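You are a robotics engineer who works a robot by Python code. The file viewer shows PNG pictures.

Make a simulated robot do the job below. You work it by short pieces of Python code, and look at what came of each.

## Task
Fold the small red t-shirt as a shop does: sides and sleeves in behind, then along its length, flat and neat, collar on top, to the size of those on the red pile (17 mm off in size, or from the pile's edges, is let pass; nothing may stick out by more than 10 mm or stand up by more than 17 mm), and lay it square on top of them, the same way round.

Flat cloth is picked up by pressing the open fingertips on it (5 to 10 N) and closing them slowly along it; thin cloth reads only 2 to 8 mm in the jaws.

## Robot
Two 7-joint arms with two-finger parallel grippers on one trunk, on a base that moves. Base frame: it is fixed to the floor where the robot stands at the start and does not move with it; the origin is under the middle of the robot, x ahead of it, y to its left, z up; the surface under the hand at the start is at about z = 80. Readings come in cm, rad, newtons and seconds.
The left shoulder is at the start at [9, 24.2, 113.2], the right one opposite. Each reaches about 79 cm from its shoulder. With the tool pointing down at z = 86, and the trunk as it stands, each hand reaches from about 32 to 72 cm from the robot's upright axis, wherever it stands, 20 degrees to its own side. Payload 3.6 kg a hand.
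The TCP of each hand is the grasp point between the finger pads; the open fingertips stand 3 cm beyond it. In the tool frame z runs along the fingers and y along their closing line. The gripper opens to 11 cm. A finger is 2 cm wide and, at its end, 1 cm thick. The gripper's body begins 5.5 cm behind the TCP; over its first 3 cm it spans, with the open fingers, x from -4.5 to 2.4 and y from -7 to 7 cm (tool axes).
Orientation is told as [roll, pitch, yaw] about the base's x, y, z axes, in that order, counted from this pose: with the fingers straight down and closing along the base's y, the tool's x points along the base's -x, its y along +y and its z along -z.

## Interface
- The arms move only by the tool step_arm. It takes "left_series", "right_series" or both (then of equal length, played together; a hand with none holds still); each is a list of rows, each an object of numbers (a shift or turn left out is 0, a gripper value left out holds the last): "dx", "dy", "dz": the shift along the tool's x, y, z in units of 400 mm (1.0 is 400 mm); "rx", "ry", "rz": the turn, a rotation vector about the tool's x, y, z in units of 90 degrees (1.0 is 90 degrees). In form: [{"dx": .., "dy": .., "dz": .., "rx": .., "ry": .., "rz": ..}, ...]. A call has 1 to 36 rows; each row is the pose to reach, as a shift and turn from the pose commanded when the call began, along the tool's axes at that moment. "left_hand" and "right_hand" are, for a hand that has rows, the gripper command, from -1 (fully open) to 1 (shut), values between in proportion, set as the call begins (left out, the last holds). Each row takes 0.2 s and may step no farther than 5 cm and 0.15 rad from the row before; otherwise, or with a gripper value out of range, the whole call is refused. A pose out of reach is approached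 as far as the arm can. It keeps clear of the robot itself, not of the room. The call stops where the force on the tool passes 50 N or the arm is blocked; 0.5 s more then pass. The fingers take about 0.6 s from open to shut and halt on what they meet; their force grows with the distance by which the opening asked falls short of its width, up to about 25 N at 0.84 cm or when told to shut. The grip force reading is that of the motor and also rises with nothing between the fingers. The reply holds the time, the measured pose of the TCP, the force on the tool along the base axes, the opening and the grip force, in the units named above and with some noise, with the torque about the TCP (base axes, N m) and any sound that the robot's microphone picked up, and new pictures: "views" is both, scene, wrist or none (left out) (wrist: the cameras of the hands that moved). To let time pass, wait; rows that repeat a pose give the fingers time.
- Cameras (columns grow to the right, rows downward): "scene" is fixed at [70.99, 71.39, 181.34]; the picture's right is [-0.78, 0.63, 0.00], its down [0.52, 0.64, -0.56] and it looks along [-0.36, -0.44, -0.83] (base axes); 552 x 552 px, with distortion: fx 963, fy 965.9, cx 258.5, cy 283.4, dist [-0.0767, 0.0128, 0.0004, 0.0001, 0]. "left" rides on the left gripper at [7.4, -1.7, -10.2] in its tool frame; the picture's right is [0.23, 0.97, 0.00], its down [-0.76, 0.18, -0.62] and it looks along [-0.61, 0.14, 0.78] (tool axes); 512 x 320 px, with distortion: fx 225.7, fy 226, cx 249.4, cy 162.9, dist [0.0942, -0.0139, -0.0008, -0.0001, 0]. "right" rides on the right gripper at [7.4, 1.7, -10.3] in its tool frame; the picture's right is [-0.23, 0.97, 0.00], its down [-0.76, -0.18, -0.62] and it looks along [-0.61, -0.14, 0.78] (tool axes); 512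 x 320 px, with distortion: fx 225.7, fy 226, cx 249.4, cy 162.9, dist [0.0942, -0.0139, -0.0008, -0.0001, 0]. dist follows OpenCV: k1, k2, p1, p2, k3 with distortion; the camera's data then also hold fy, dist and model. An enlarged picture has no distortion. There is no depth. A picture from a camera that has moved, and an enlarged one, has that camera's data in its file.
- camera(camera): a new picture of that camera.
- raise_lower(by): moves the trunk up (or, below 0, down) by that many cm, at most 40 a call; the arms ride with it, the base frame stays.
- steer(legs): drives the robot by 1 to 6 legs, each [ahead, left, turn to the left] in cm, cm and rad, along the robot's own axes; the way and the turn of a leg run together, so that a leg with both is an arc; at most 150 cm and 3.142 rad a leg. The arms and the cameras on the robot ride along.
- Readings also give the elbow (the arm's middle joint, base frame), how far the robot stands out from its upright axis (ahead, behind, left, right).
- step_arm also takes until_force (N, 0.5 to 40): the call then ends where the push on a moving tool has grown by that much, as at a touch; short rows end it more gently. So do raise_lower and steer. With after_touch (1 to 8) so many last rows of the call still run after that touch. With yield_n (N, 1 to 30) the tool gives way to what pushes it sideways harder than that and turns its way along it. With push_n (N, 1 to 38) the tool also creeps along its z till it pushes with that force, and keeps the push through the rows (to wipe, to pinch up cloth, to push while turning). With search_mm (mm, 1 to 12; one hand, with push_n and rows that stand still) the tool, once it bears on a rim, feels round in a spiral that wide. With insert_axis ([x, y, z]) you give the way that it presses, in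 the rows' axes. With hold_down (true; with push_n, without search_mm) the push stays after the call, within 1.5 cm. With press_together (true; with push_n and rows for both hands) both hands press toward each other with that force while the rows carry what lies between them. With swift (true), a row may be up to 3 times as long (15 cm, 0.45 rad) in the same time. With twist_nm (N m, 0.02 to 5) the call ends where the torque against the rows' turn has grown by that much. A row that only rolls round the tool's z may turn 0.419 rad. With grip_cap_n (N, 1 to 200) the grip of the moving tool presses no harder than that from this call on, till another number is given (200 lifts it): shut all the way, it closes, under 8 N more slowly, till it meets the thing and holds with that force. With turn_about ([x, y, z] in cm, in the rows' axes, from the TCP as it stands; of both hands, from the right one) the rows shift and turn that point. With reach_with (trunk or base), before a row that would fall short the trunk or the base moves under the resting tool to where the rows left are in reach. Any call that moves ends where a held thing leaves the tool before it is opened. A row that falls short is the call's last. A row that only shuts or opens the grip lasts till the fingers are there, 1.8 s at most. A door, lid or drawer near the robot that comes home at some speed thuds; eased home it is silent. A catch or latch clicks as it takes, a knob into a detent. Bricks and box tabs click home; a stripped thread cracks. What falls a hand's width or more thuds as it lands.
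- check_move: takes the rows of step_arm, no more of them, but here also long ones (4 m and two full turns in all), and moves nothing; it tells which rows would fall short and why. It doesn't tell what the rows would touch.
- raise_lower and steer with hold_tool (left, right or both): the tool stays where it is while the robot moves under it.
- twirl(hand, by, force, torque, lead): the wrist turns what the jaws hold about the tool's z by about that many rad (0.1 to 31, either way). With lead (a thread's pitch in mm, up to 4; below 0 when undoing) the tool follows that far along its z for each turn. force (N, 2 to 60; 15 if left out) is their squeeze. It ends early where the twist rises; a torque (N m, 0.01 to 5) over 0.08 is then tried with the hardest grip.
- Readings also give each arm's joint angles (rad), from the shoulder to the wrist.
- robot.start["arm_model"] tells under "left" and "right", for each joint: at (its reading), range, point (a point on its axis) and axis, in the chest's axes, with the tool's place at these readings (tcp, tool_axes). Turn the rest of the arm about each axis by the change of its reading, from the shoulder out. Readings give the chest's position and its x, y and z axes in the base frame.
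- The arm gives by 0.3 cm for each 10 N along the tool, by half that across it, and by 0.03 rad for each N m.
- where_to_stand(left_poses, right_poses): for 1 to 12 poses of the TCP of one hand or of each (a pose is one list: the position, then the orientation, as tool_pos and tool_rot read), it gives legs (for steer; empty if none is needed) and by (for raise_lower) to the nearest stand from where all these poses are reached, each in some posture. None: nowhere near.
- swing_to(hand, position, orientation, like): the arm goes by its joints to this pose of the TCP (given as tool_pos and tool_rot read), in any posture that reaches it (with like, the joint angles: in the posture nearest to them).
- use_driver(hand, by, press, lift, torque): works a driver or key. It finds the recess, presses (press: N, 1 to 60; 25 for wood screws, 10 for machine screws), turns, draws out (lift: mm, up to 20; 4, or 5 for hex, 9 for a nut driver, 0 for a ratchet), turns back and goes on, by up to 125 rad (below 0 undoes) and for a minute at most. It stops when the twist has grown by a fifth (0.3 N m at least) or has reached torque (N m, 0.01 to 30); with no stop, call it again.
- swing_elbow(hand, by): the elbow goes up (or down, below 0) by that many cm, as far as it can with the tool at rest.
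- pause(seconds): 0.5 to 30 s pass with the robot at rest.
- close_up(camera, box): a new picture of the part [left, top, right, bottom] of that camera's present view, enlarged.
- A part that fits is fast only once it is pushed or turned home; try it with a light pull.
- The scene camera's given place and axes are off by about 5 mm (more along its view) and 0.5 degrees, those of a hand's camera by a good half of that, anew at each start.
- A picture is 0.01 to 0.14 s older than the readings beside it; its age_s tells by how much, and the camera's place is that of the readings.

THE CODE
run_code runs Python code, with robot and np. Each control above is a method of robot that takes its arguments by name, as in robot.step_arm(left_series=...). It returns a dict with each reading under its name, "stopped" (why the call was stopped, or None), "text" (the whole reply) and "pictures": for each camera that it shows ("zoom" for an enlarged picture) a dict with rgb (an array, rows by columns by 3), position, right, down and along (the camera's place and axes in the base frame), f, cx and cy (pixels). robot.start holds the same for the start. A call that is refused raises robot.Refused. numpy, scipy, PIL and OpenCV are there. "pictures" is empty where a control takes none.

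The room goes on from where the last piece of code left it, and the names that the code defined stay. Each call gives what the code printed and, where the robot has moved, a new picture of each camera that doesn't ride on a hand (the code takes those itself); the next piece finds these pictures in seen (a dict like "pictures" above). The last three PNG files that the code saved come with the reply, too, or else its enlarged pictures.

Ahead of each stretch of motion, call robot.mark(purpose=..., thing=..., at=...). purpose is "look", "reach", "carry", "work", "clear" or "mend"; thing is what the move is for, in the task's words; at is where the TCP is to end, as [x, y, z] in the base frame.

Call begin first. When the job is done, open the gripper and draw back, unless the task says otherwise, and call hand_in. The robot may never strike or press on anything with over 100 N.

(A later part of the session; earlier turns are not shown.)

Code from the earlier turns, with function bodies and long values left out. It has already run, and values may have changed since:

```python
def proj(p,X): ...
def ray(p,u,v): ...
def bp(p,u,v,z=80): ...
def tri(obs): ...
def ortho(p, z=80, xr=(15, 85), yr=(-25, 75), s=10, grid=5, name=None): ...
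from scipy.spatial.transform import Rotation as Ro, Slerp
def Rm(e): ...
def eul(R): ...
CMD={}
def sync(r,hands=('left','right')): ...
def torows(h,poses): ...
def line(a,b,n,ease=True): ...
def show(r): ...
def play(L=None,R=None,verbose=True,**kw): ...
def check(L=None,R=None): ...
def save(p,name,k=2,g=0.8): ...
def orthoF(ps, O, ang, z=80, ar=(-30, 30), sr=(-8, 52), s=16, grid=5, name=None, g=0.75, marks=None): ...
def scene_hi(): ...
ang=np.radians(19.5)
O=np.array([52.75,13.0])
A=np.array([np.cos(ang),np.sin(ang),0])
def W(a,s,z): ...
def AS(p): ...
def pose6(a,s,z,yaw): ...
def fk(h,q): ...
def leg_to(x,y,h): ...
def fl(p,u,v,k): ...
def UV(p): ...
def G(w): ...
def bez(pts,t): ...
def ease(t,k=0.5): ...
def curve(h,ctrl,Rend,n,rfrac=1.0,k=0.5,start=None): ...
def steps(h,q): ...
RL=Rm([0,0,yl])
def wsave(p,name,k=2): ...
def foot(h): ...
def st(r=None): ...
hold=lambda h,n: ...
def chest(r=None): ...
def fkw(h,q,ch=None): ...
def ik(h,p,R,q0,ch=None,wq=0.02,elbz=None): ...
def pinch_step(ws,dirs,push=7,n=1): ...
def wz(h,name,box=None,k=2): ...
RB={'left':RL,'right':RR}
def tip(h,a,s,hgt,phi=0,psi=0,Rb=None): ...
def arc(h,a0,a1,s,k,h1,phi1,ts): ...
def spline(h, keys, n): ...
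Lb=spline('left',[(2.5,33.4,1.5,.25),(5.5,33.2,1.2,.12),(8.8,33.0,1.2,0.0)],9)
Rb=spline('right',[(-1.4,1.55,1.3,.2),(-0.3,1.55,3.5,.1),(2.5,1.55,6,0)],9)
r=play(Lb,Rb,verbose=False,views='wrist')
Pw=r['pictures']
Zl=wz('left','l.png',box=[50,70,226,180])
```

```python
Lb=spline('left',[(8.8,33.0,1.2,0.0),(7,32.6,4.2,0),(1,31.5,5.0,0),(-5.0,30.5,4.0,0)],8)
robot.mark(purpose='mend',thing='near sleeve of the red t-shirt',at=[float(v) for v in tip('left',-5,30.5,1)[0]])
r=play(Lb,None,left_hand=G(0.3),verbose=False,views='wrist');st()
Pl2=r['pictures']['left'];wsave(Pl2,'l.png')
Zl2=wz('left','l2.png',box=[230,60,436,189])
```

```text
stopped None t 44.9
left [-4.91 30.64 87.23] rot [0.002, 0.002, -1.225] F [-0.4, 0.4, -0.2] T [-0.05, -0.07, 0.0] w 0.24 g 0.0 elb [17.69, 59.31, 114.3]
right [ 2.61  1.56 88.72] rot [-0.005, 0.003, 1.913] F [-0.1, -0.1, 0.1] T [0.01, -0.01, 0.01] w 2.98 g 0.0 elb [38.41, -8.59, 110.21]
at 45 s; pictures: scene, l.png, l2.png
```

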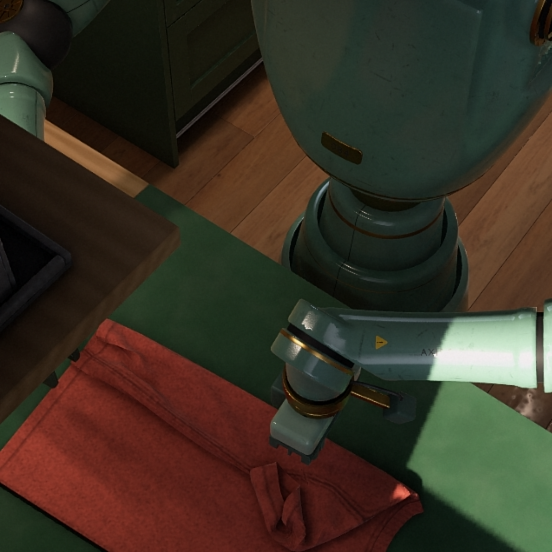

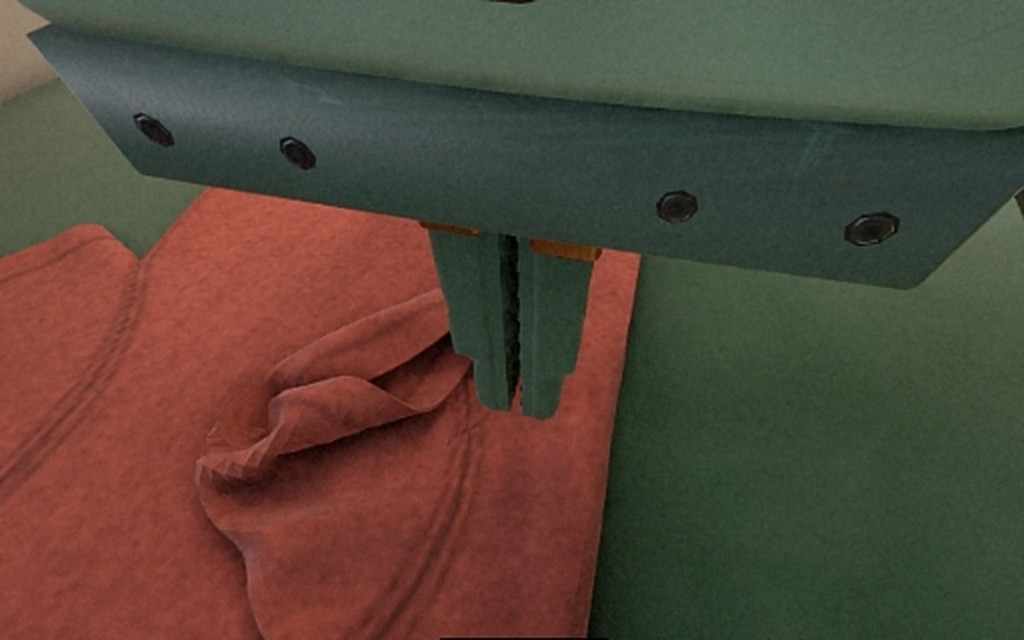

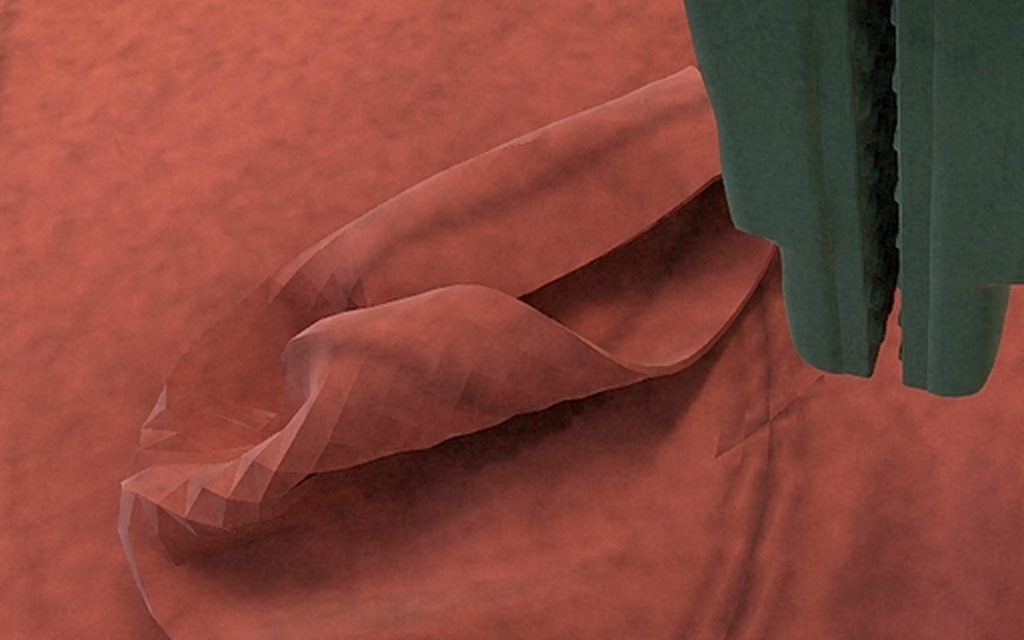

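```python
for nm,a,b in [('tip',(857,313),(670,374)),('apex',(175,462),(123,484)),('mark',(907,440),(717,456)),('peak',(378,290),(287,345))]:
    X,e=tri([fl(Zl,*a,2),fl(Zl2,*b,2)]);print(nm,AS(X),e)
Zs=robot.close_up(camera='scene',box=[220,432,340,552])['pictures']['zoom'];save(Zs,'z.png',k=1.5,g=0.55)
SC=scene_hi();orthoF(SC,O,ang,z=80.5,name='a.png',ar=(-15,20),s=18);
```

```text
tip [-1.41 31.21 81.99] [array([-1.1, -5.2]), array([0.1, 3.8])]
apex [ 5.58 34.53 81.83] [array([-0.6, -5.8]), array([-0.6,  4.2])]
mark [-2.28 31.97 81.  ] [array([-0.5, -1.9]), array([-0. ,  1.4])]
peak [ 3.84 32.48 82.73] [array([-0.1, -0.6]), array([-0. ,  0.4])]
at 45 s; pictures: z.png, a.png
```

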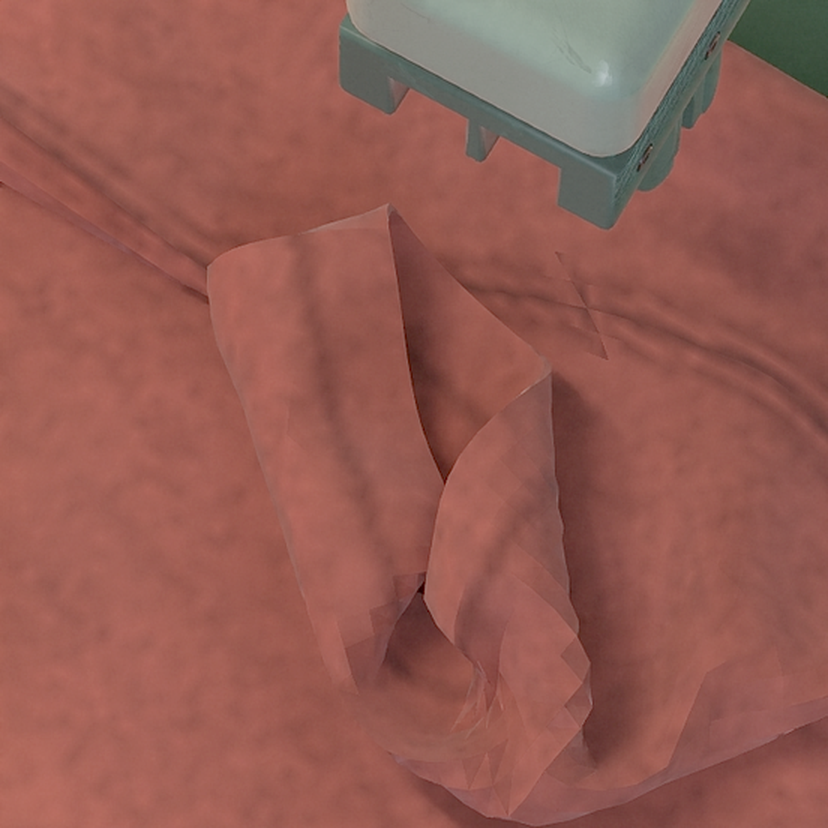

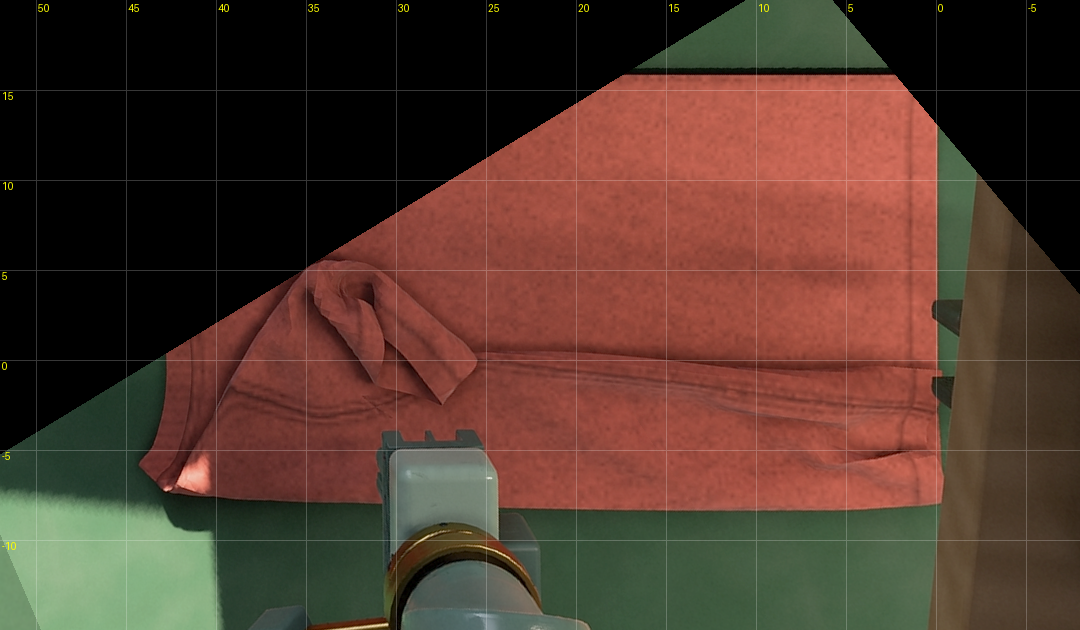

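```python
Lb=spline('left',[(-5.0,30.5,4.0,0),(-4.6,33,1.8,0),(-2.8,33.2,0.9,0),(0.5,32,0.85,0),(3.8,30.6,0.8,0),(7,29.3,0.75,0),(10,28.2,0.9,0)],20)
c=check(Lb)
robot.mark(purpose='mend',thing='near sleeve of the red t-shirt',at=[float(v) for v in Lb[-1][0]])
r=play(Lb,None,verbose=False,views='wrist');st()
Pl2=r['pictures']['left'];wsave(Pl2,'l.png')
```

```text
every row is in reach
stopped None t 49.2
left [10.1  28.34 84.17] rot [0.004, 0.002, -1.227] F [-0.5, 0.5, 0.5] T [-0.07, -0.03, 0.0] w 0.24 g 0.2 elb [25.18, 46.9, 111.51]
right [ 2.61  1.52 88.71] rot [-0.005, 0.003, 1.913] F [0.0, -0.2, 0.1] T [0.01, 0.0, 0.01] w 2.98 g 0.1 elb [38.41, -8.59, 110.21]
at 49 s; pictures: scene, l.png
```

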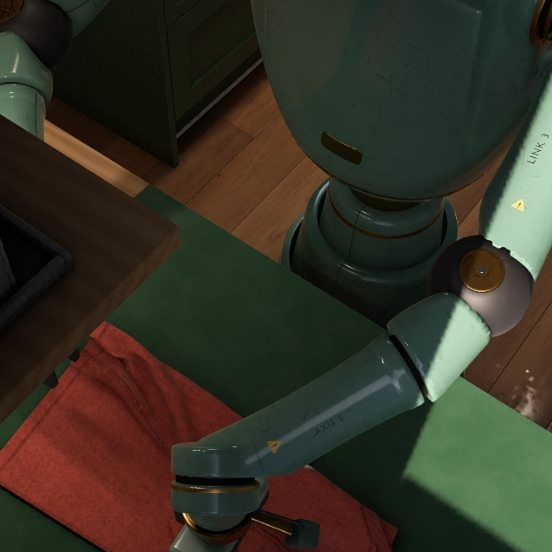

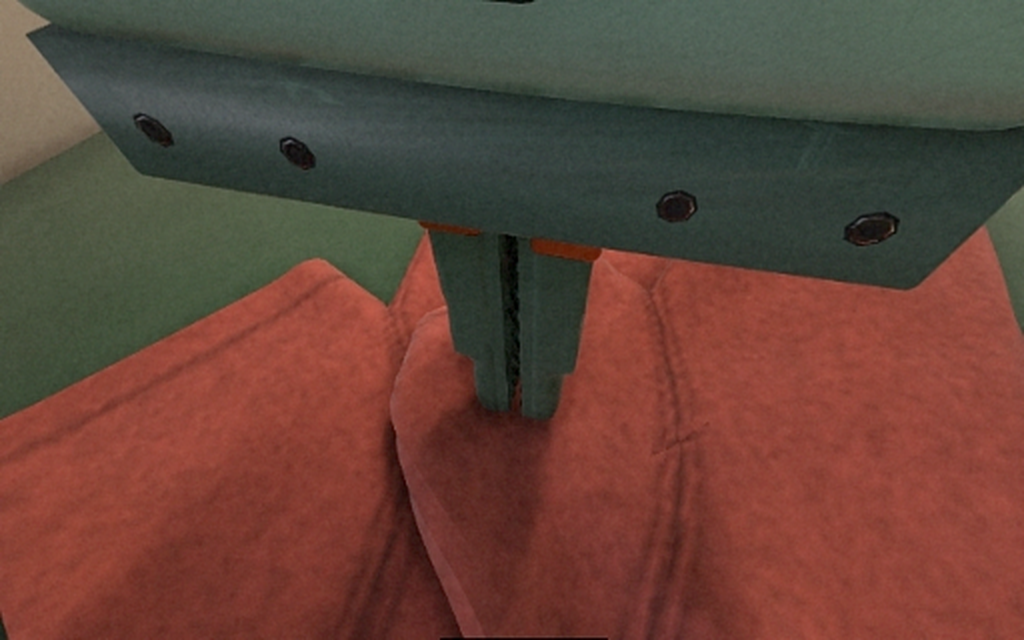

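```python
SC=scene_hi();orthoF(SC,O,ang,z=80.5,name='a.png',ar=(-15,20),s=18)
orthoF(Pl2,O,ang,z=81.0,ar=(-12,28),sr=(14,46),s=22,grid=2,name='b.png')
p=robot.camera(camera='right')['pictures']['right'];wsave(p,'r.png')
```

```text
at 50 s; pictures: a.png, b.png, r.png
```

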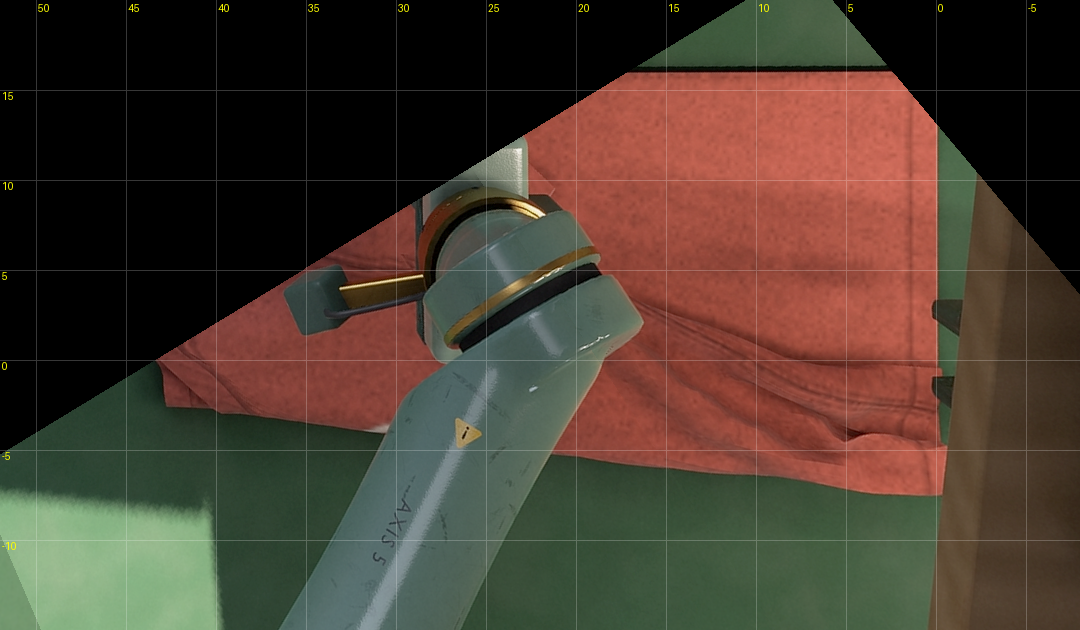

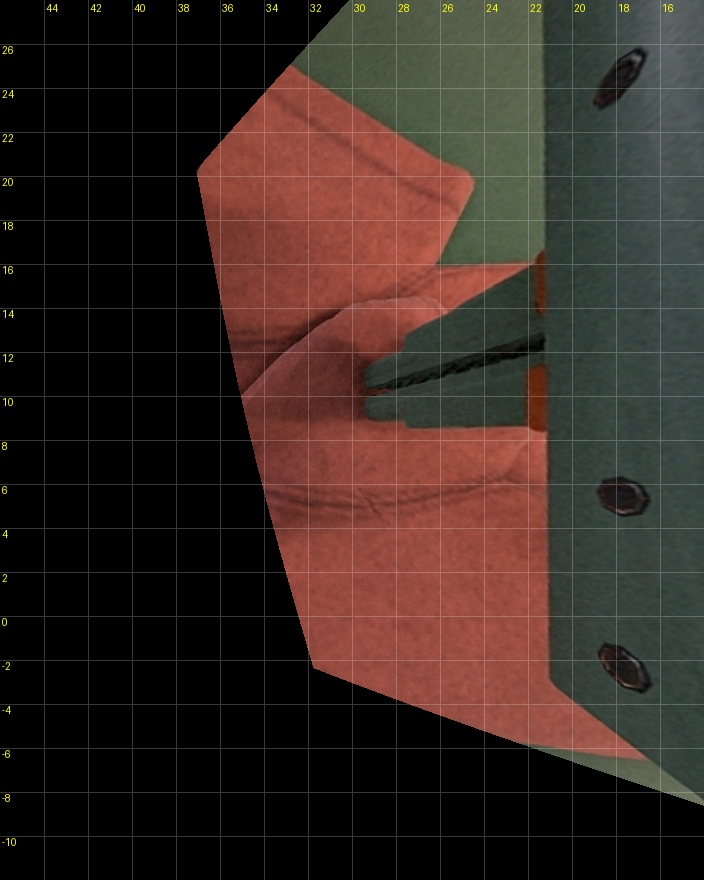

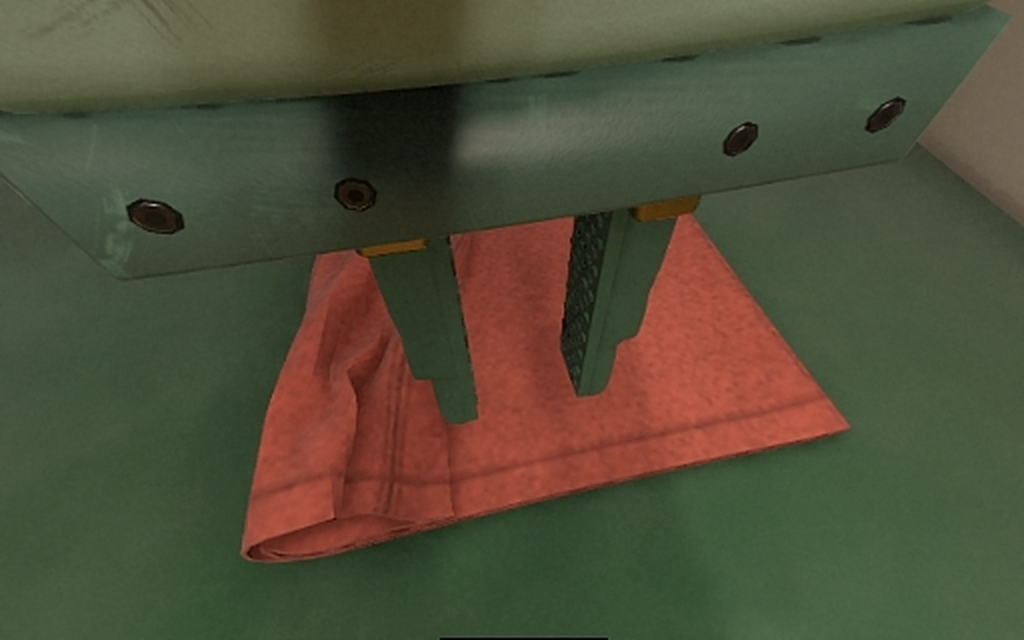

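```python
Lb=spline('left',[(10,28.2,0.9,0),(10,29.0,3.5,0),(10,33,5.5,0)],6)
Rb=spline('right',[(2.5,1.55,6,0),(0,1.55,5,0),(-3.0,1.55,4,0)],6)
c=check(Lb,Rb)
robot.mark(purpose='mend',thing='near side of the red t-shirt',at=[float(v) for v in Lb[-1][0]])
r=play(Lb,Rb,verbose=False,views='wrist',left_hand=G(3.4),right_hand=G(3.2));st()
Pw=r['pictures'];wsave(Pw['left'],'l.png')
orthoF(Pw['left'],O,ang,z=81.0,ar=(-12,28),sr=(14,46),s=22,grid=2,name='a.png',marks=[AS(f)[:2] for f in foot('left')])
orthoF(Pw['right'],O,ang,z=80.5,ar=(-12,12),sr=(-4,18),s=30,grid=2,name='b.png',marks=[AS(f)[:2] for f in foot('right')]);
```

```text
every row is in reach
stopped None t 51.4
left [10.06 33.14 88.9 ] rot [0.005, 0.002, -1.227] F [-0.3, 0.2, 0.3] T [-0.02, -0.05, 0.0] w 3.43 g 0.0 elb [23.21, 52.71, 114.2]
right [-2.95  1.63 86.71] rot [-0.007, 0.004, 1.913] F [0.2, -0.1, 0.4] T [0.0, 0.02, 0.0] w 3.29 g 0.1 elb [37.69, -12.9, 108.61]
at 51 s; pictures: scene, l.png, a.png, b.png
```

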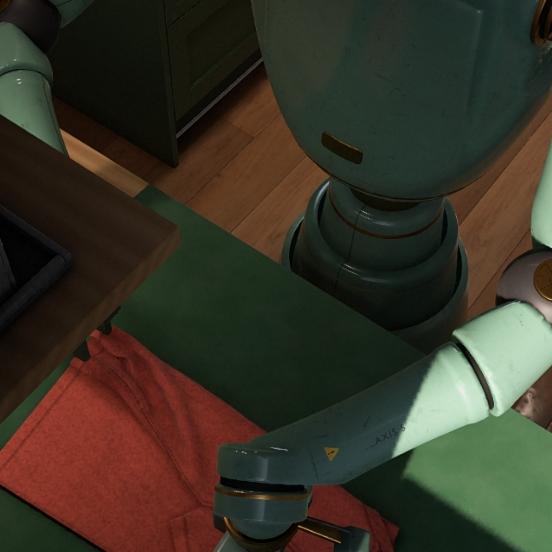

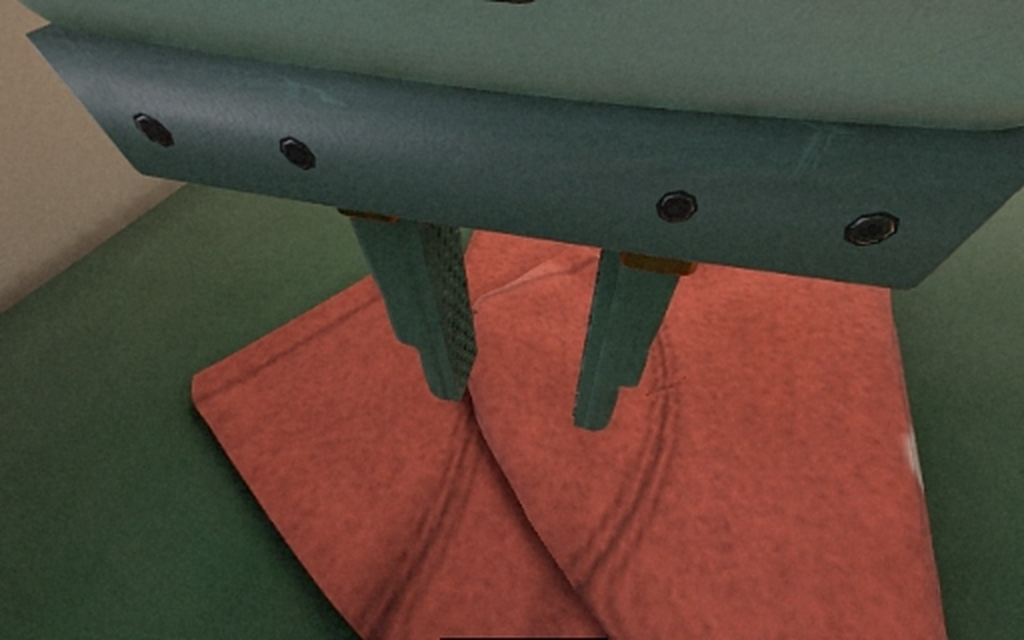

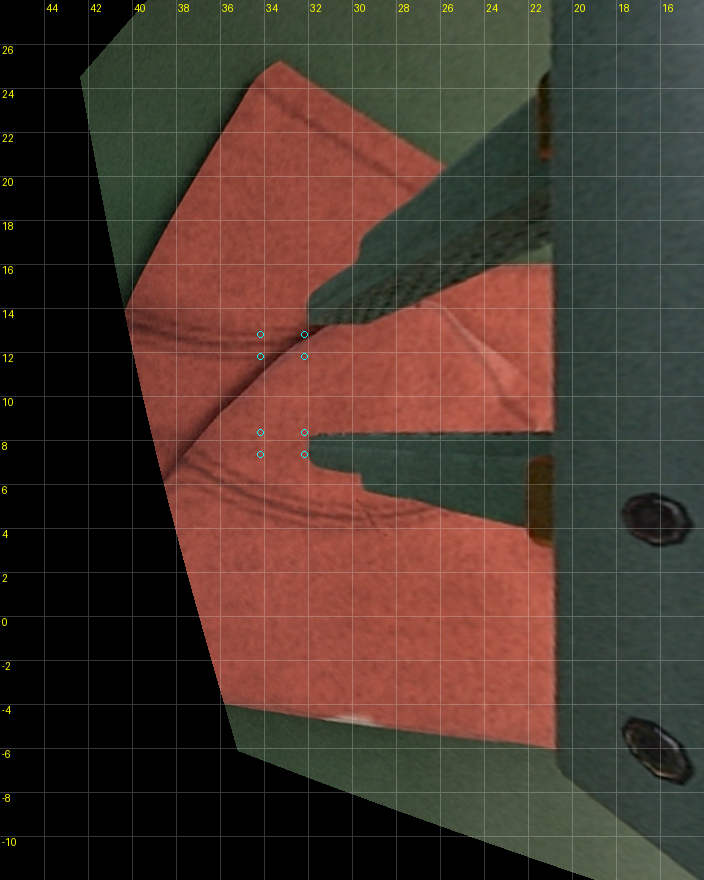

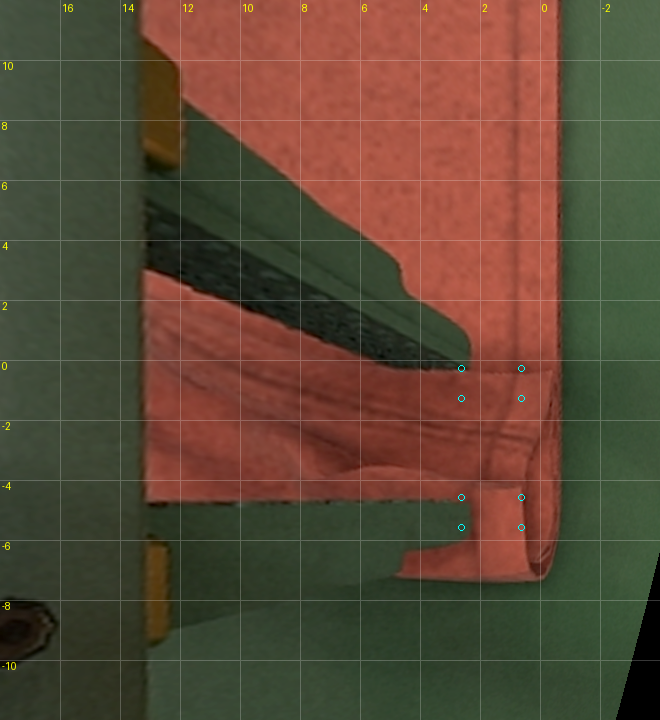

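```python
def Rz(a): return Ro.from_rotvec([0,0,a]).as_matrix()
RLm=Rz(-0.26)@RL;dL=Rz(-0.26)@A
L=line(CMD['left'],tip('left',11.4,28.8,1.6,Rb=RLm),5)
R=line(CMD['right'],tip('right',-1.95,1.8,1.4),5)
c=check(L,R)
robot.mark(purpose='mend',thing='near side of the red t-shirt',at=[float(v) for v in tip('left',11.4,28.8,0.3)[0]])
r=play(L,R,verbose=False,right_hand=G(2.4))
r=play(hold('left',8),hold('right',8),push_n=7,verbose=False);st()
wz('left','l.png');wz('right','r.png');
```

```text
every row is in reach
stopped None t 54.8
left [11.55 28.93 83.7 ] rot [0.003, 0.003, -1.487] F [-0.5, 0.3, 6.4] T [-0.04, -0.05, 0.0] w 3.43 g 0.1 elb [26.29, 43.0, 111.4]
right [-1.86  1.81 83.29] rot [-0.005, 0.003, 1.915] F [0.1, -0.1, 6.2] T [-0.09, 0.13, 0.03] w 2.38 g 0.1 elb [37.0, -11.2, 107.01]
at 55 s; pictures: scene, l.png, r.png
```

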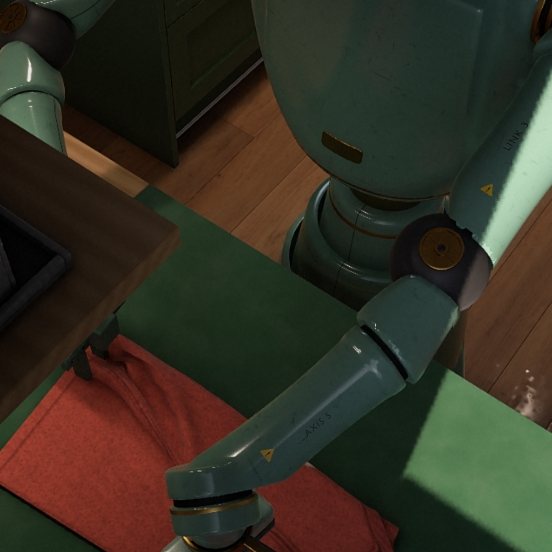

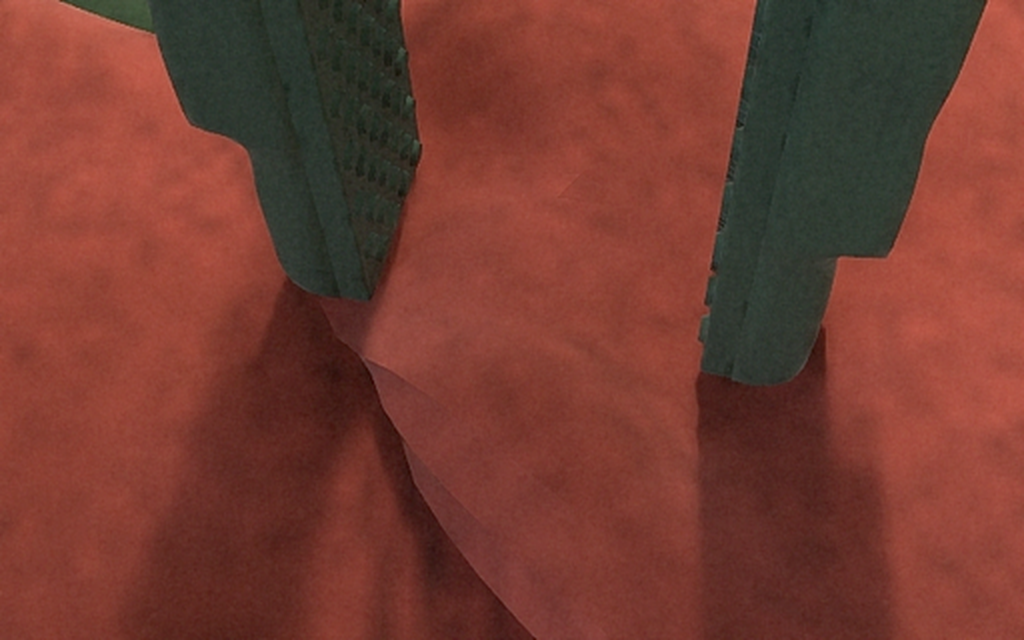

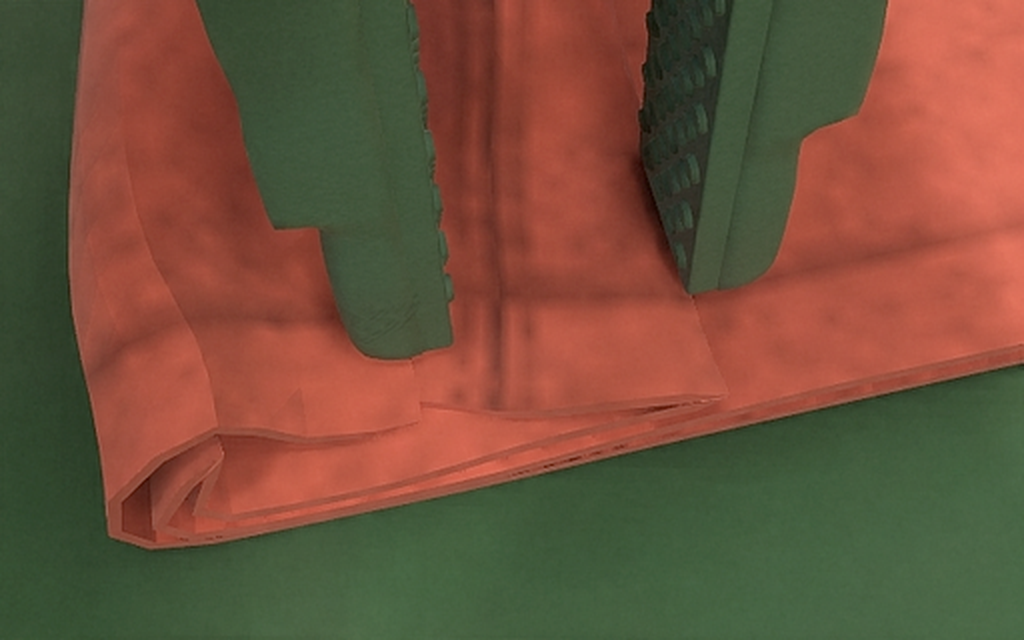

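```python
R=spline('right',[(-1.86,1.8,0.39,0),(-2.0,1.8,1.0,0.02),(-2.5,1.8,1.0,0.04),(-2.55,1.8,0.5,0.045)],4)
r=play(None,R,verbose=False)
r=play(hold('left',4),hold('right',4),push_n=7,verbose=False);st()
for wl,wr in [(2.6,1.8),(1.8,1.25),(1.2,None)]:
    ws={'left':wl}
    if wr: ws['right']=wr
    r=pinch_step(ws,{'left':-dL,'right':-A})
r=pinch_step({'left':0,'right':0},{'left':-dL,'right':-A},n=3);st()
wz('left','l.png');wz('right','r.png');
```

```text
stopped None t 57.0
left [11.54 28.93 83.69] rot [0.005, 0.003, -1.487] F [0.2, 0.6, 7.5] T [-0.03, -0.1, 0.0] w 3.43 g 0.1 elb [26.31, 43.1, 111.39]
right [-2.37  1.82 83.2 ] rot [0.045, 0.003, 1.91] F [0.0, -0.2, 6.5] T [-0.05, 0.08, 0.01] w 2.38 g 0.1 elb [37.09, -10.82, 106.99]
stopped None t 60.3
left [10.32 29.23 83.69] rot [0.006, 0.002, -1.485] F [2.8, -0.1, 7.1] T [-0.08, -0.11, 0.01] w 0.46 g 24.7 elb [25.11, 47.0, 111.08]
right [-3.2   1.81 83.21] rot [0.038, 0.002, 1.908] F [3.7, 0.8, 7.5] T [-0.03, -0.02, 0.01] w 0.26 g 4.9 elb [37.0, -11.6, 106.9]
at 61 s; pictures: scene, l.png, r.png
```

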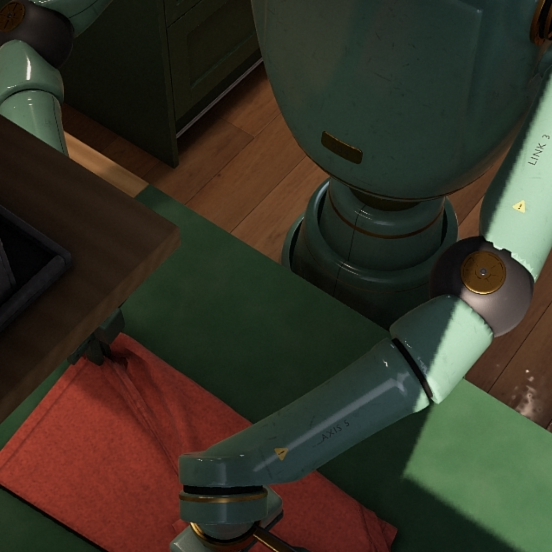

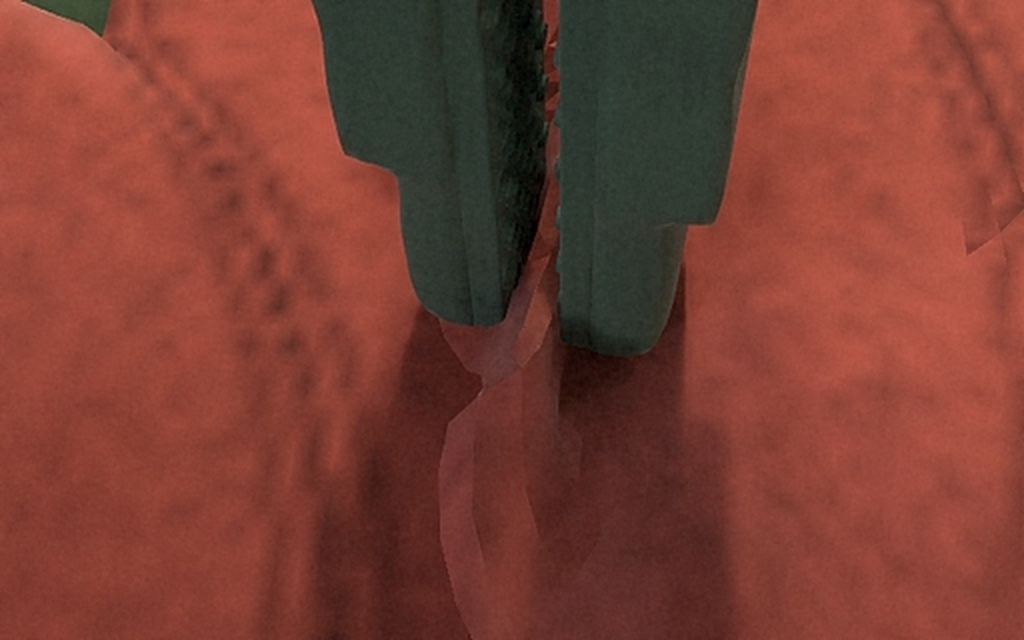

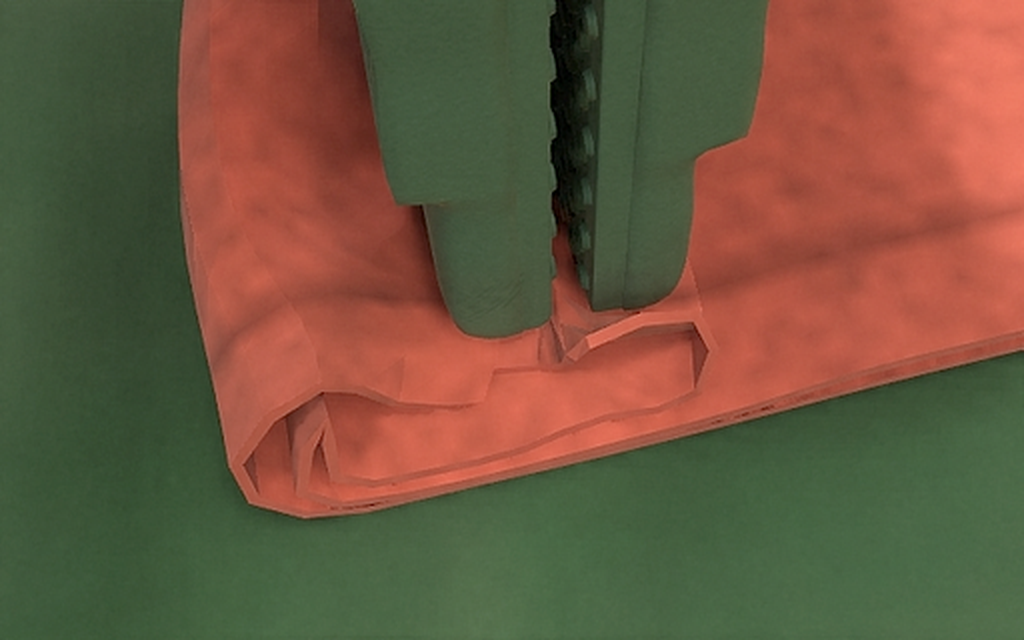

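```python
st()
from scipy.interpolate import PchipInterpolator
def spl(h,keys,n):
    # keys: (a,s,height,tilt,yaw offset)
    K=np.array(keys,float);f=PchipInterpolator(np.linspace(0,1,len(K)),K);out=[]
    for i in range(1,n+1):
        a,s,hh,ph,yw=f(i/n);out.append(tip(h,a,s,hh,ph,Rb=Rz(yw)@RB[h]))
    return out
Lb=spl('left',[(10.3,29.2,0.25,0,-.26),(8.2,29.5,5.8,0,-.24),(3,30.2,11.3,0,-.19),(-4.5,31.2,14.0,0,-.13),(-8.6,32.3,10.6,0,-.06),(-12.2,33.3,7.0,0,0)],24)
Rb=spl('right',[(-3.3,1.8,0.3,.04,0),(-3.2,1.8,3.2,.02,0),(-4.5,1.8,6.2,0,0),(-7,1.8,8.0,0,0),(-9.2,1.8,6.4,0,0),(-11.2,1.8,4.5,0,0)],24)
print(steps('left',Lb),steps('right',Rb))
c=check(Lb,Rb)
if 'every row' in c['text']:
    robot.mark(purpose='mend',thing='near side of the red t-shirt',at=[float(v) for v in Lb[-1][0]])
    r=play(Lb,Rb,verbose=False,views='wrist');st()
    Pw=r['pictures'];wsave(Pw['left'],'l.png');wsave(Pw['right'],'r.png')
    SC=scene_hi();orthoF(SC,O,ang,z=80.5,name='a.png',ar=(-20,20),s=18)
```

```text
stopped None t 60.3
left [10.32 29.23 83.69] rot [0.006, 0.002, -1.485] F [2.8, -0.1, 7.1] T [-0.08, -0.11, 0.01] w 0.46 g 24.7 elb [25.11, 47.0, 111.08]
right [-3.2   1.81 83.21] rot [0.038, 0.002, 1.908] F [3.7, 0.8, 7.5] T [-0.03, -0.02, 0.01] w 0.26 g 4.9 elb [37.0, -11.6, 106.9]
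(np.float64(1.8880591955974615), 0.015093594195156755) (np.float64(0.7416157301088674), 0.005504918981481485)
every row is in reach
stopped None t 68.3
left [-12.3   33.45  90.22] rot [-0.003, 0.0, -1.233] F [0.3, -0.3, 0.0] T [0.01, 0.01, -0.05] w 0.43 g 25.0 elb [13.11, 63.0, 115.81]
right [-11.31   1.78  87.2 ] rot [0.014, -0.005, 1.909] F [0.0, -0.1, 0.0] T [0.04, 0.02, 0.01] w 0.26 g 5.5 elb [36.79, -17.5, 108.5]
at 69 s; pictures: scene, l.png, r.png, a.png
```

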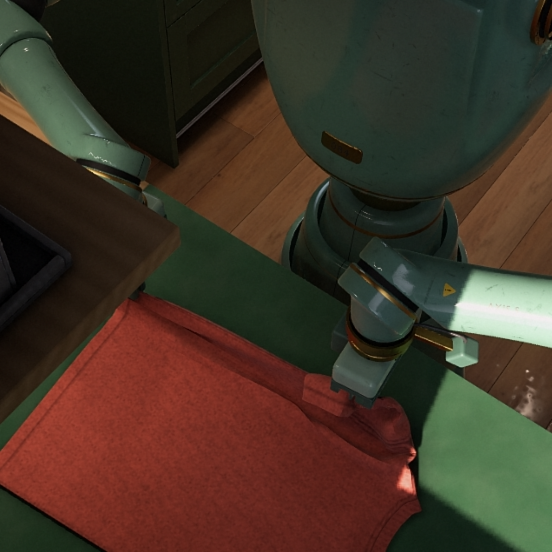

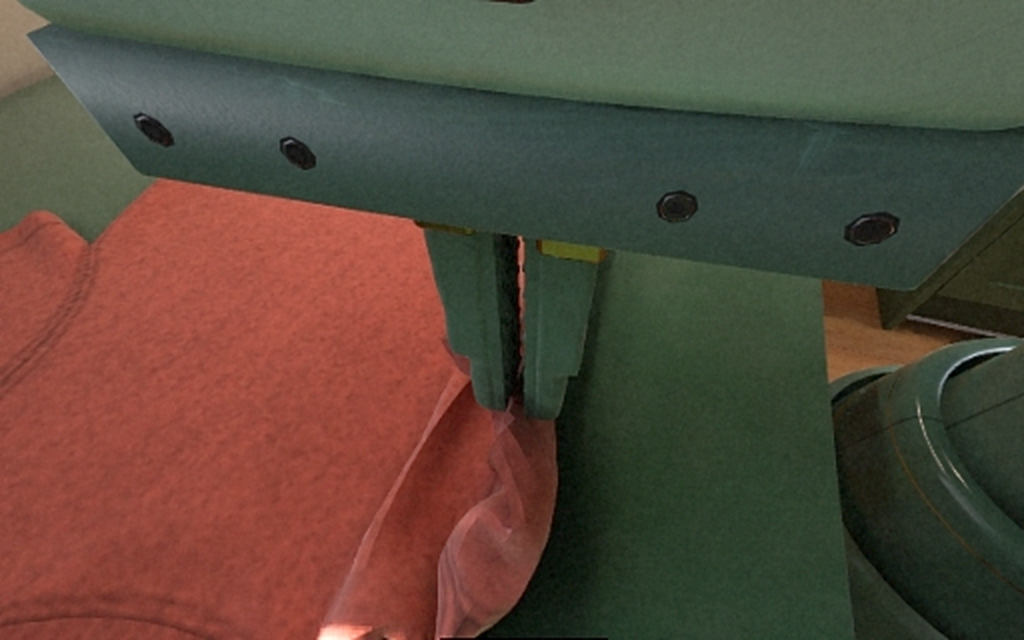

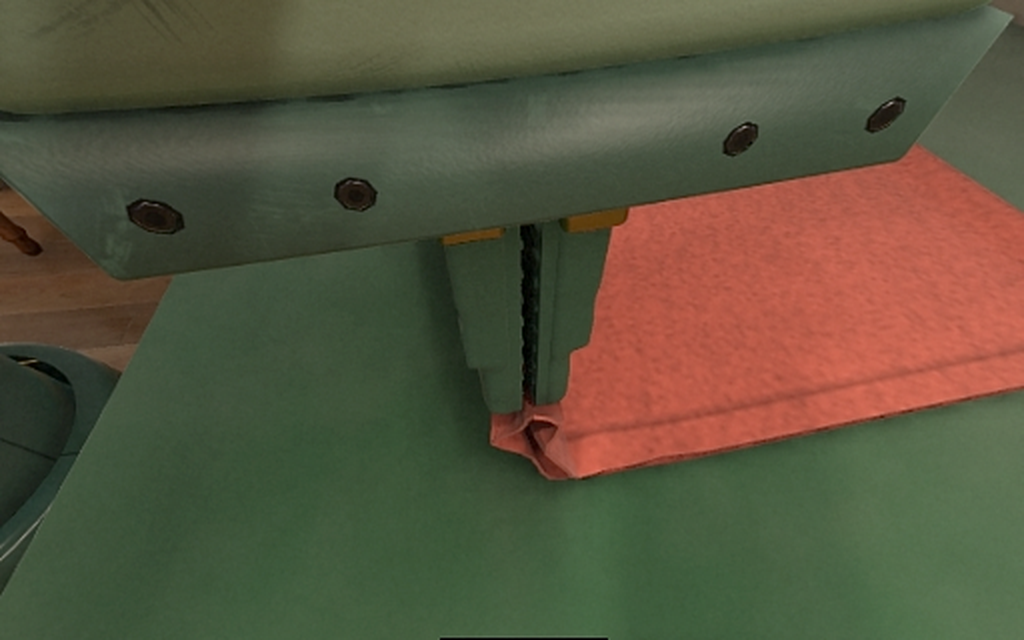

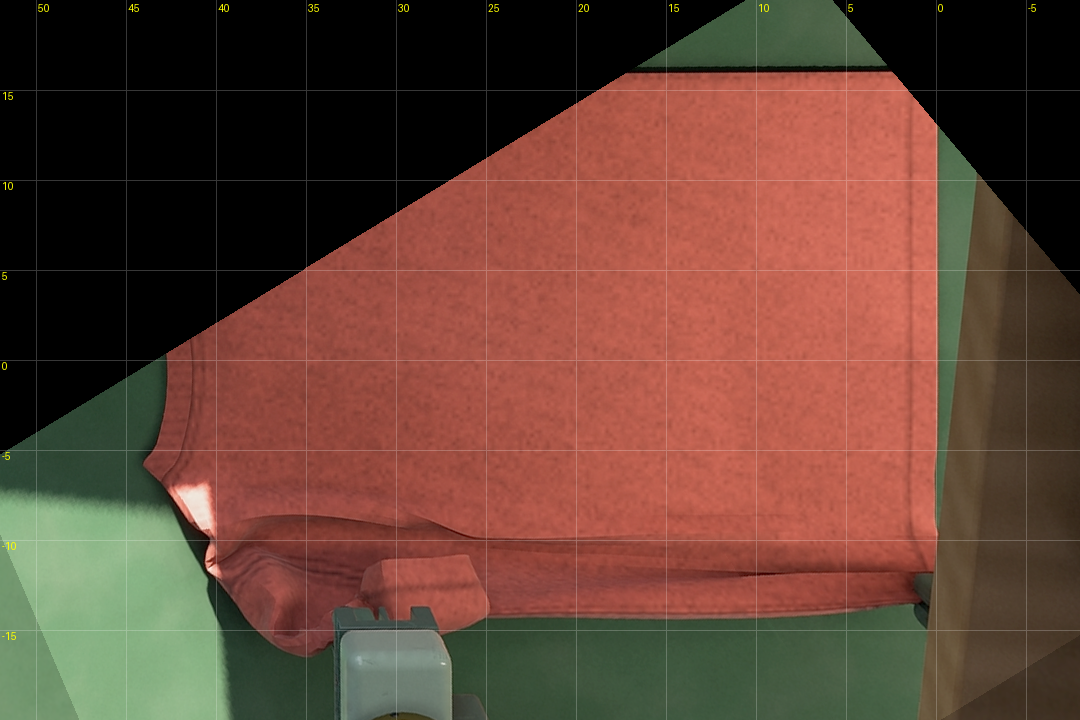

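```python
Lb=spl('left',[(-12.2,33.3,7.0,0,0),(-10,33.5,8.6,0,0),(-6.5,33.6,8.0,0,0),(-3.6,33.6,5.8,0,0),(-2.2,33.6,3.2,0,0)],14)
Rb=spl('right',[(-11.2,1.8,4.5,0,0),(-9.3,1.7,5.6,0.03,0),(-6.8,1.6,5.2,0.07,0),(-4.8,1.6,3.8,0.11,0),(-3.7,1.6,2.2,0.15,0)],14)
c=check(Lb,Rb)
robot.mark(purpose='work',thing='near side of the red t-shirt',at=[float(v) for v in Lb[-1][0]])
r=play(Lb,Rb,verbose=False,views='wrist');st()
Pw=r['pictures'];wsave(Pw['left'],'l.png');wsave(Pw['right'],'r.png')
SC=scene_hi();orthoF(SC,O,ang,z=80.5,name='a.png',ar=(-20,20),s=18);
```

```text
every row is in reach
stopped None t 71.8
left [-2.31 33.71 86.33] rot [-0.003, -0.002, -1.231] F [0.1, 0.0, 0.1] T [-0.03, -0.01, -0.05] w 0.43 g 24.8 elb [16.49, 60.0, 113.43]
right [-3.34  1.61 84.84] rot [0.155, -0.007, 1.909] F [0.5, 0.1, 0.1] T [0.06, 0.08, 0.01] w 0.26 g 5.1 elb [37.6, -10.6, 108.31]
at 72 s; pictures: scene, l.png, r.png, a.png
```

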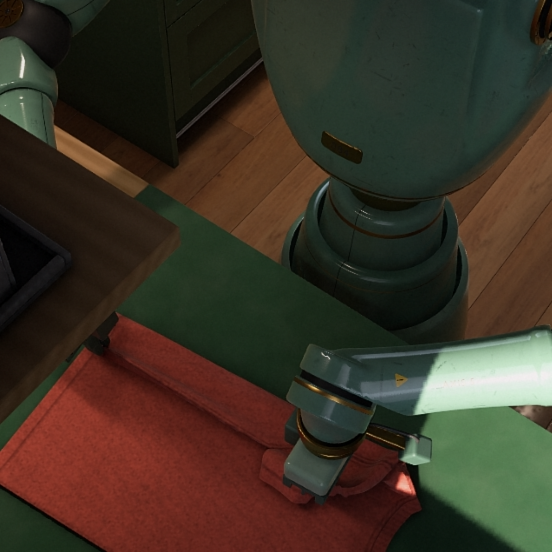

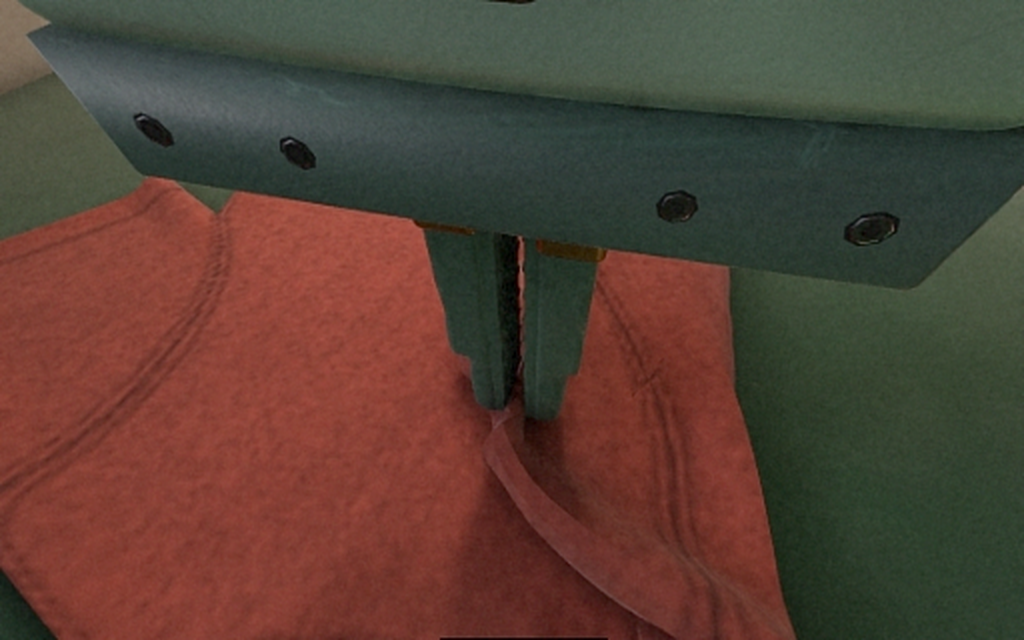

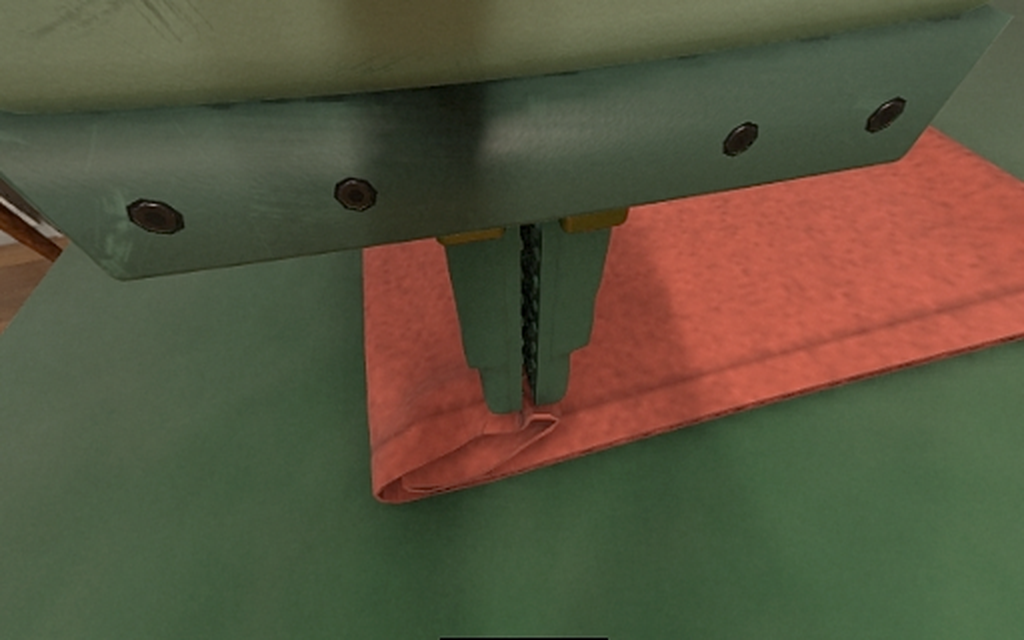

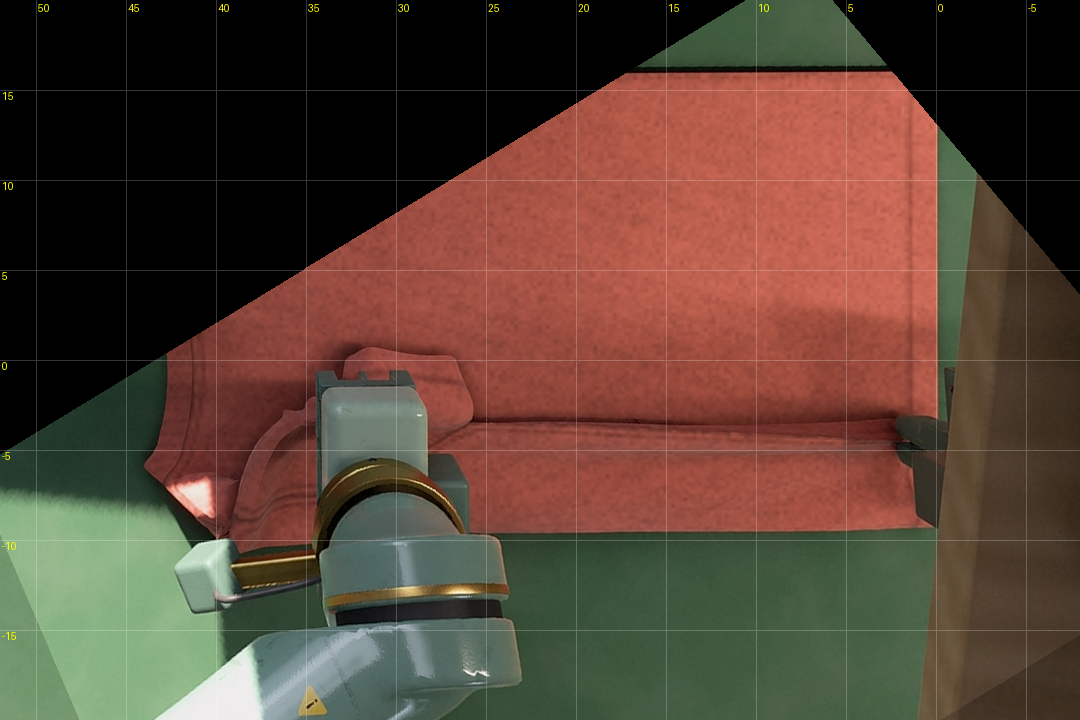

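```python
Lb=spl('left',[(-2.2,33.6,3.2,0,0),(-0.9,33.3,2.6,0,0),(0.0,33.0,1.5,0,0)],5)
Rb=spl('right',[(-3.7,1.6,2.2,0.15,0),(-3.3,1.6,1.7,0.15,0),(-3.0,1.6,1.1,0.15,0)],5)
r=play(Lb,Rb,verbose=False,views='wrist');st()
Pw=r['pictures'];wsave(Pw['left'],'l.png');wsave(Pw['right'],'r.png')
SC=scene_hi();orthoF(SC,O,ang,z=80.5,name='a.png',ar=(-20,20),s=18);
```

```text
stopped None t 73.6
left [-0.19 33.13 84.63] rot [-0.002, 0.0, -1.233] F [-0.5, 0.0, 0.5] T [-0.02, -0.06, -0.04] w 0.43 g 24.8 elb [17.81, 58.4, 112.3]
right [-2.65  1.59 83.65] rot [0.155, -0.005, 1.909] F [-0.3, -0.2, 1.0] T [0.03, 0.06, 0.01] w 0.26 g 5.3 elb [37.39, -9.61, 107.8]
at 74 s; pictures: scene, l.png, r.png, a.png
```

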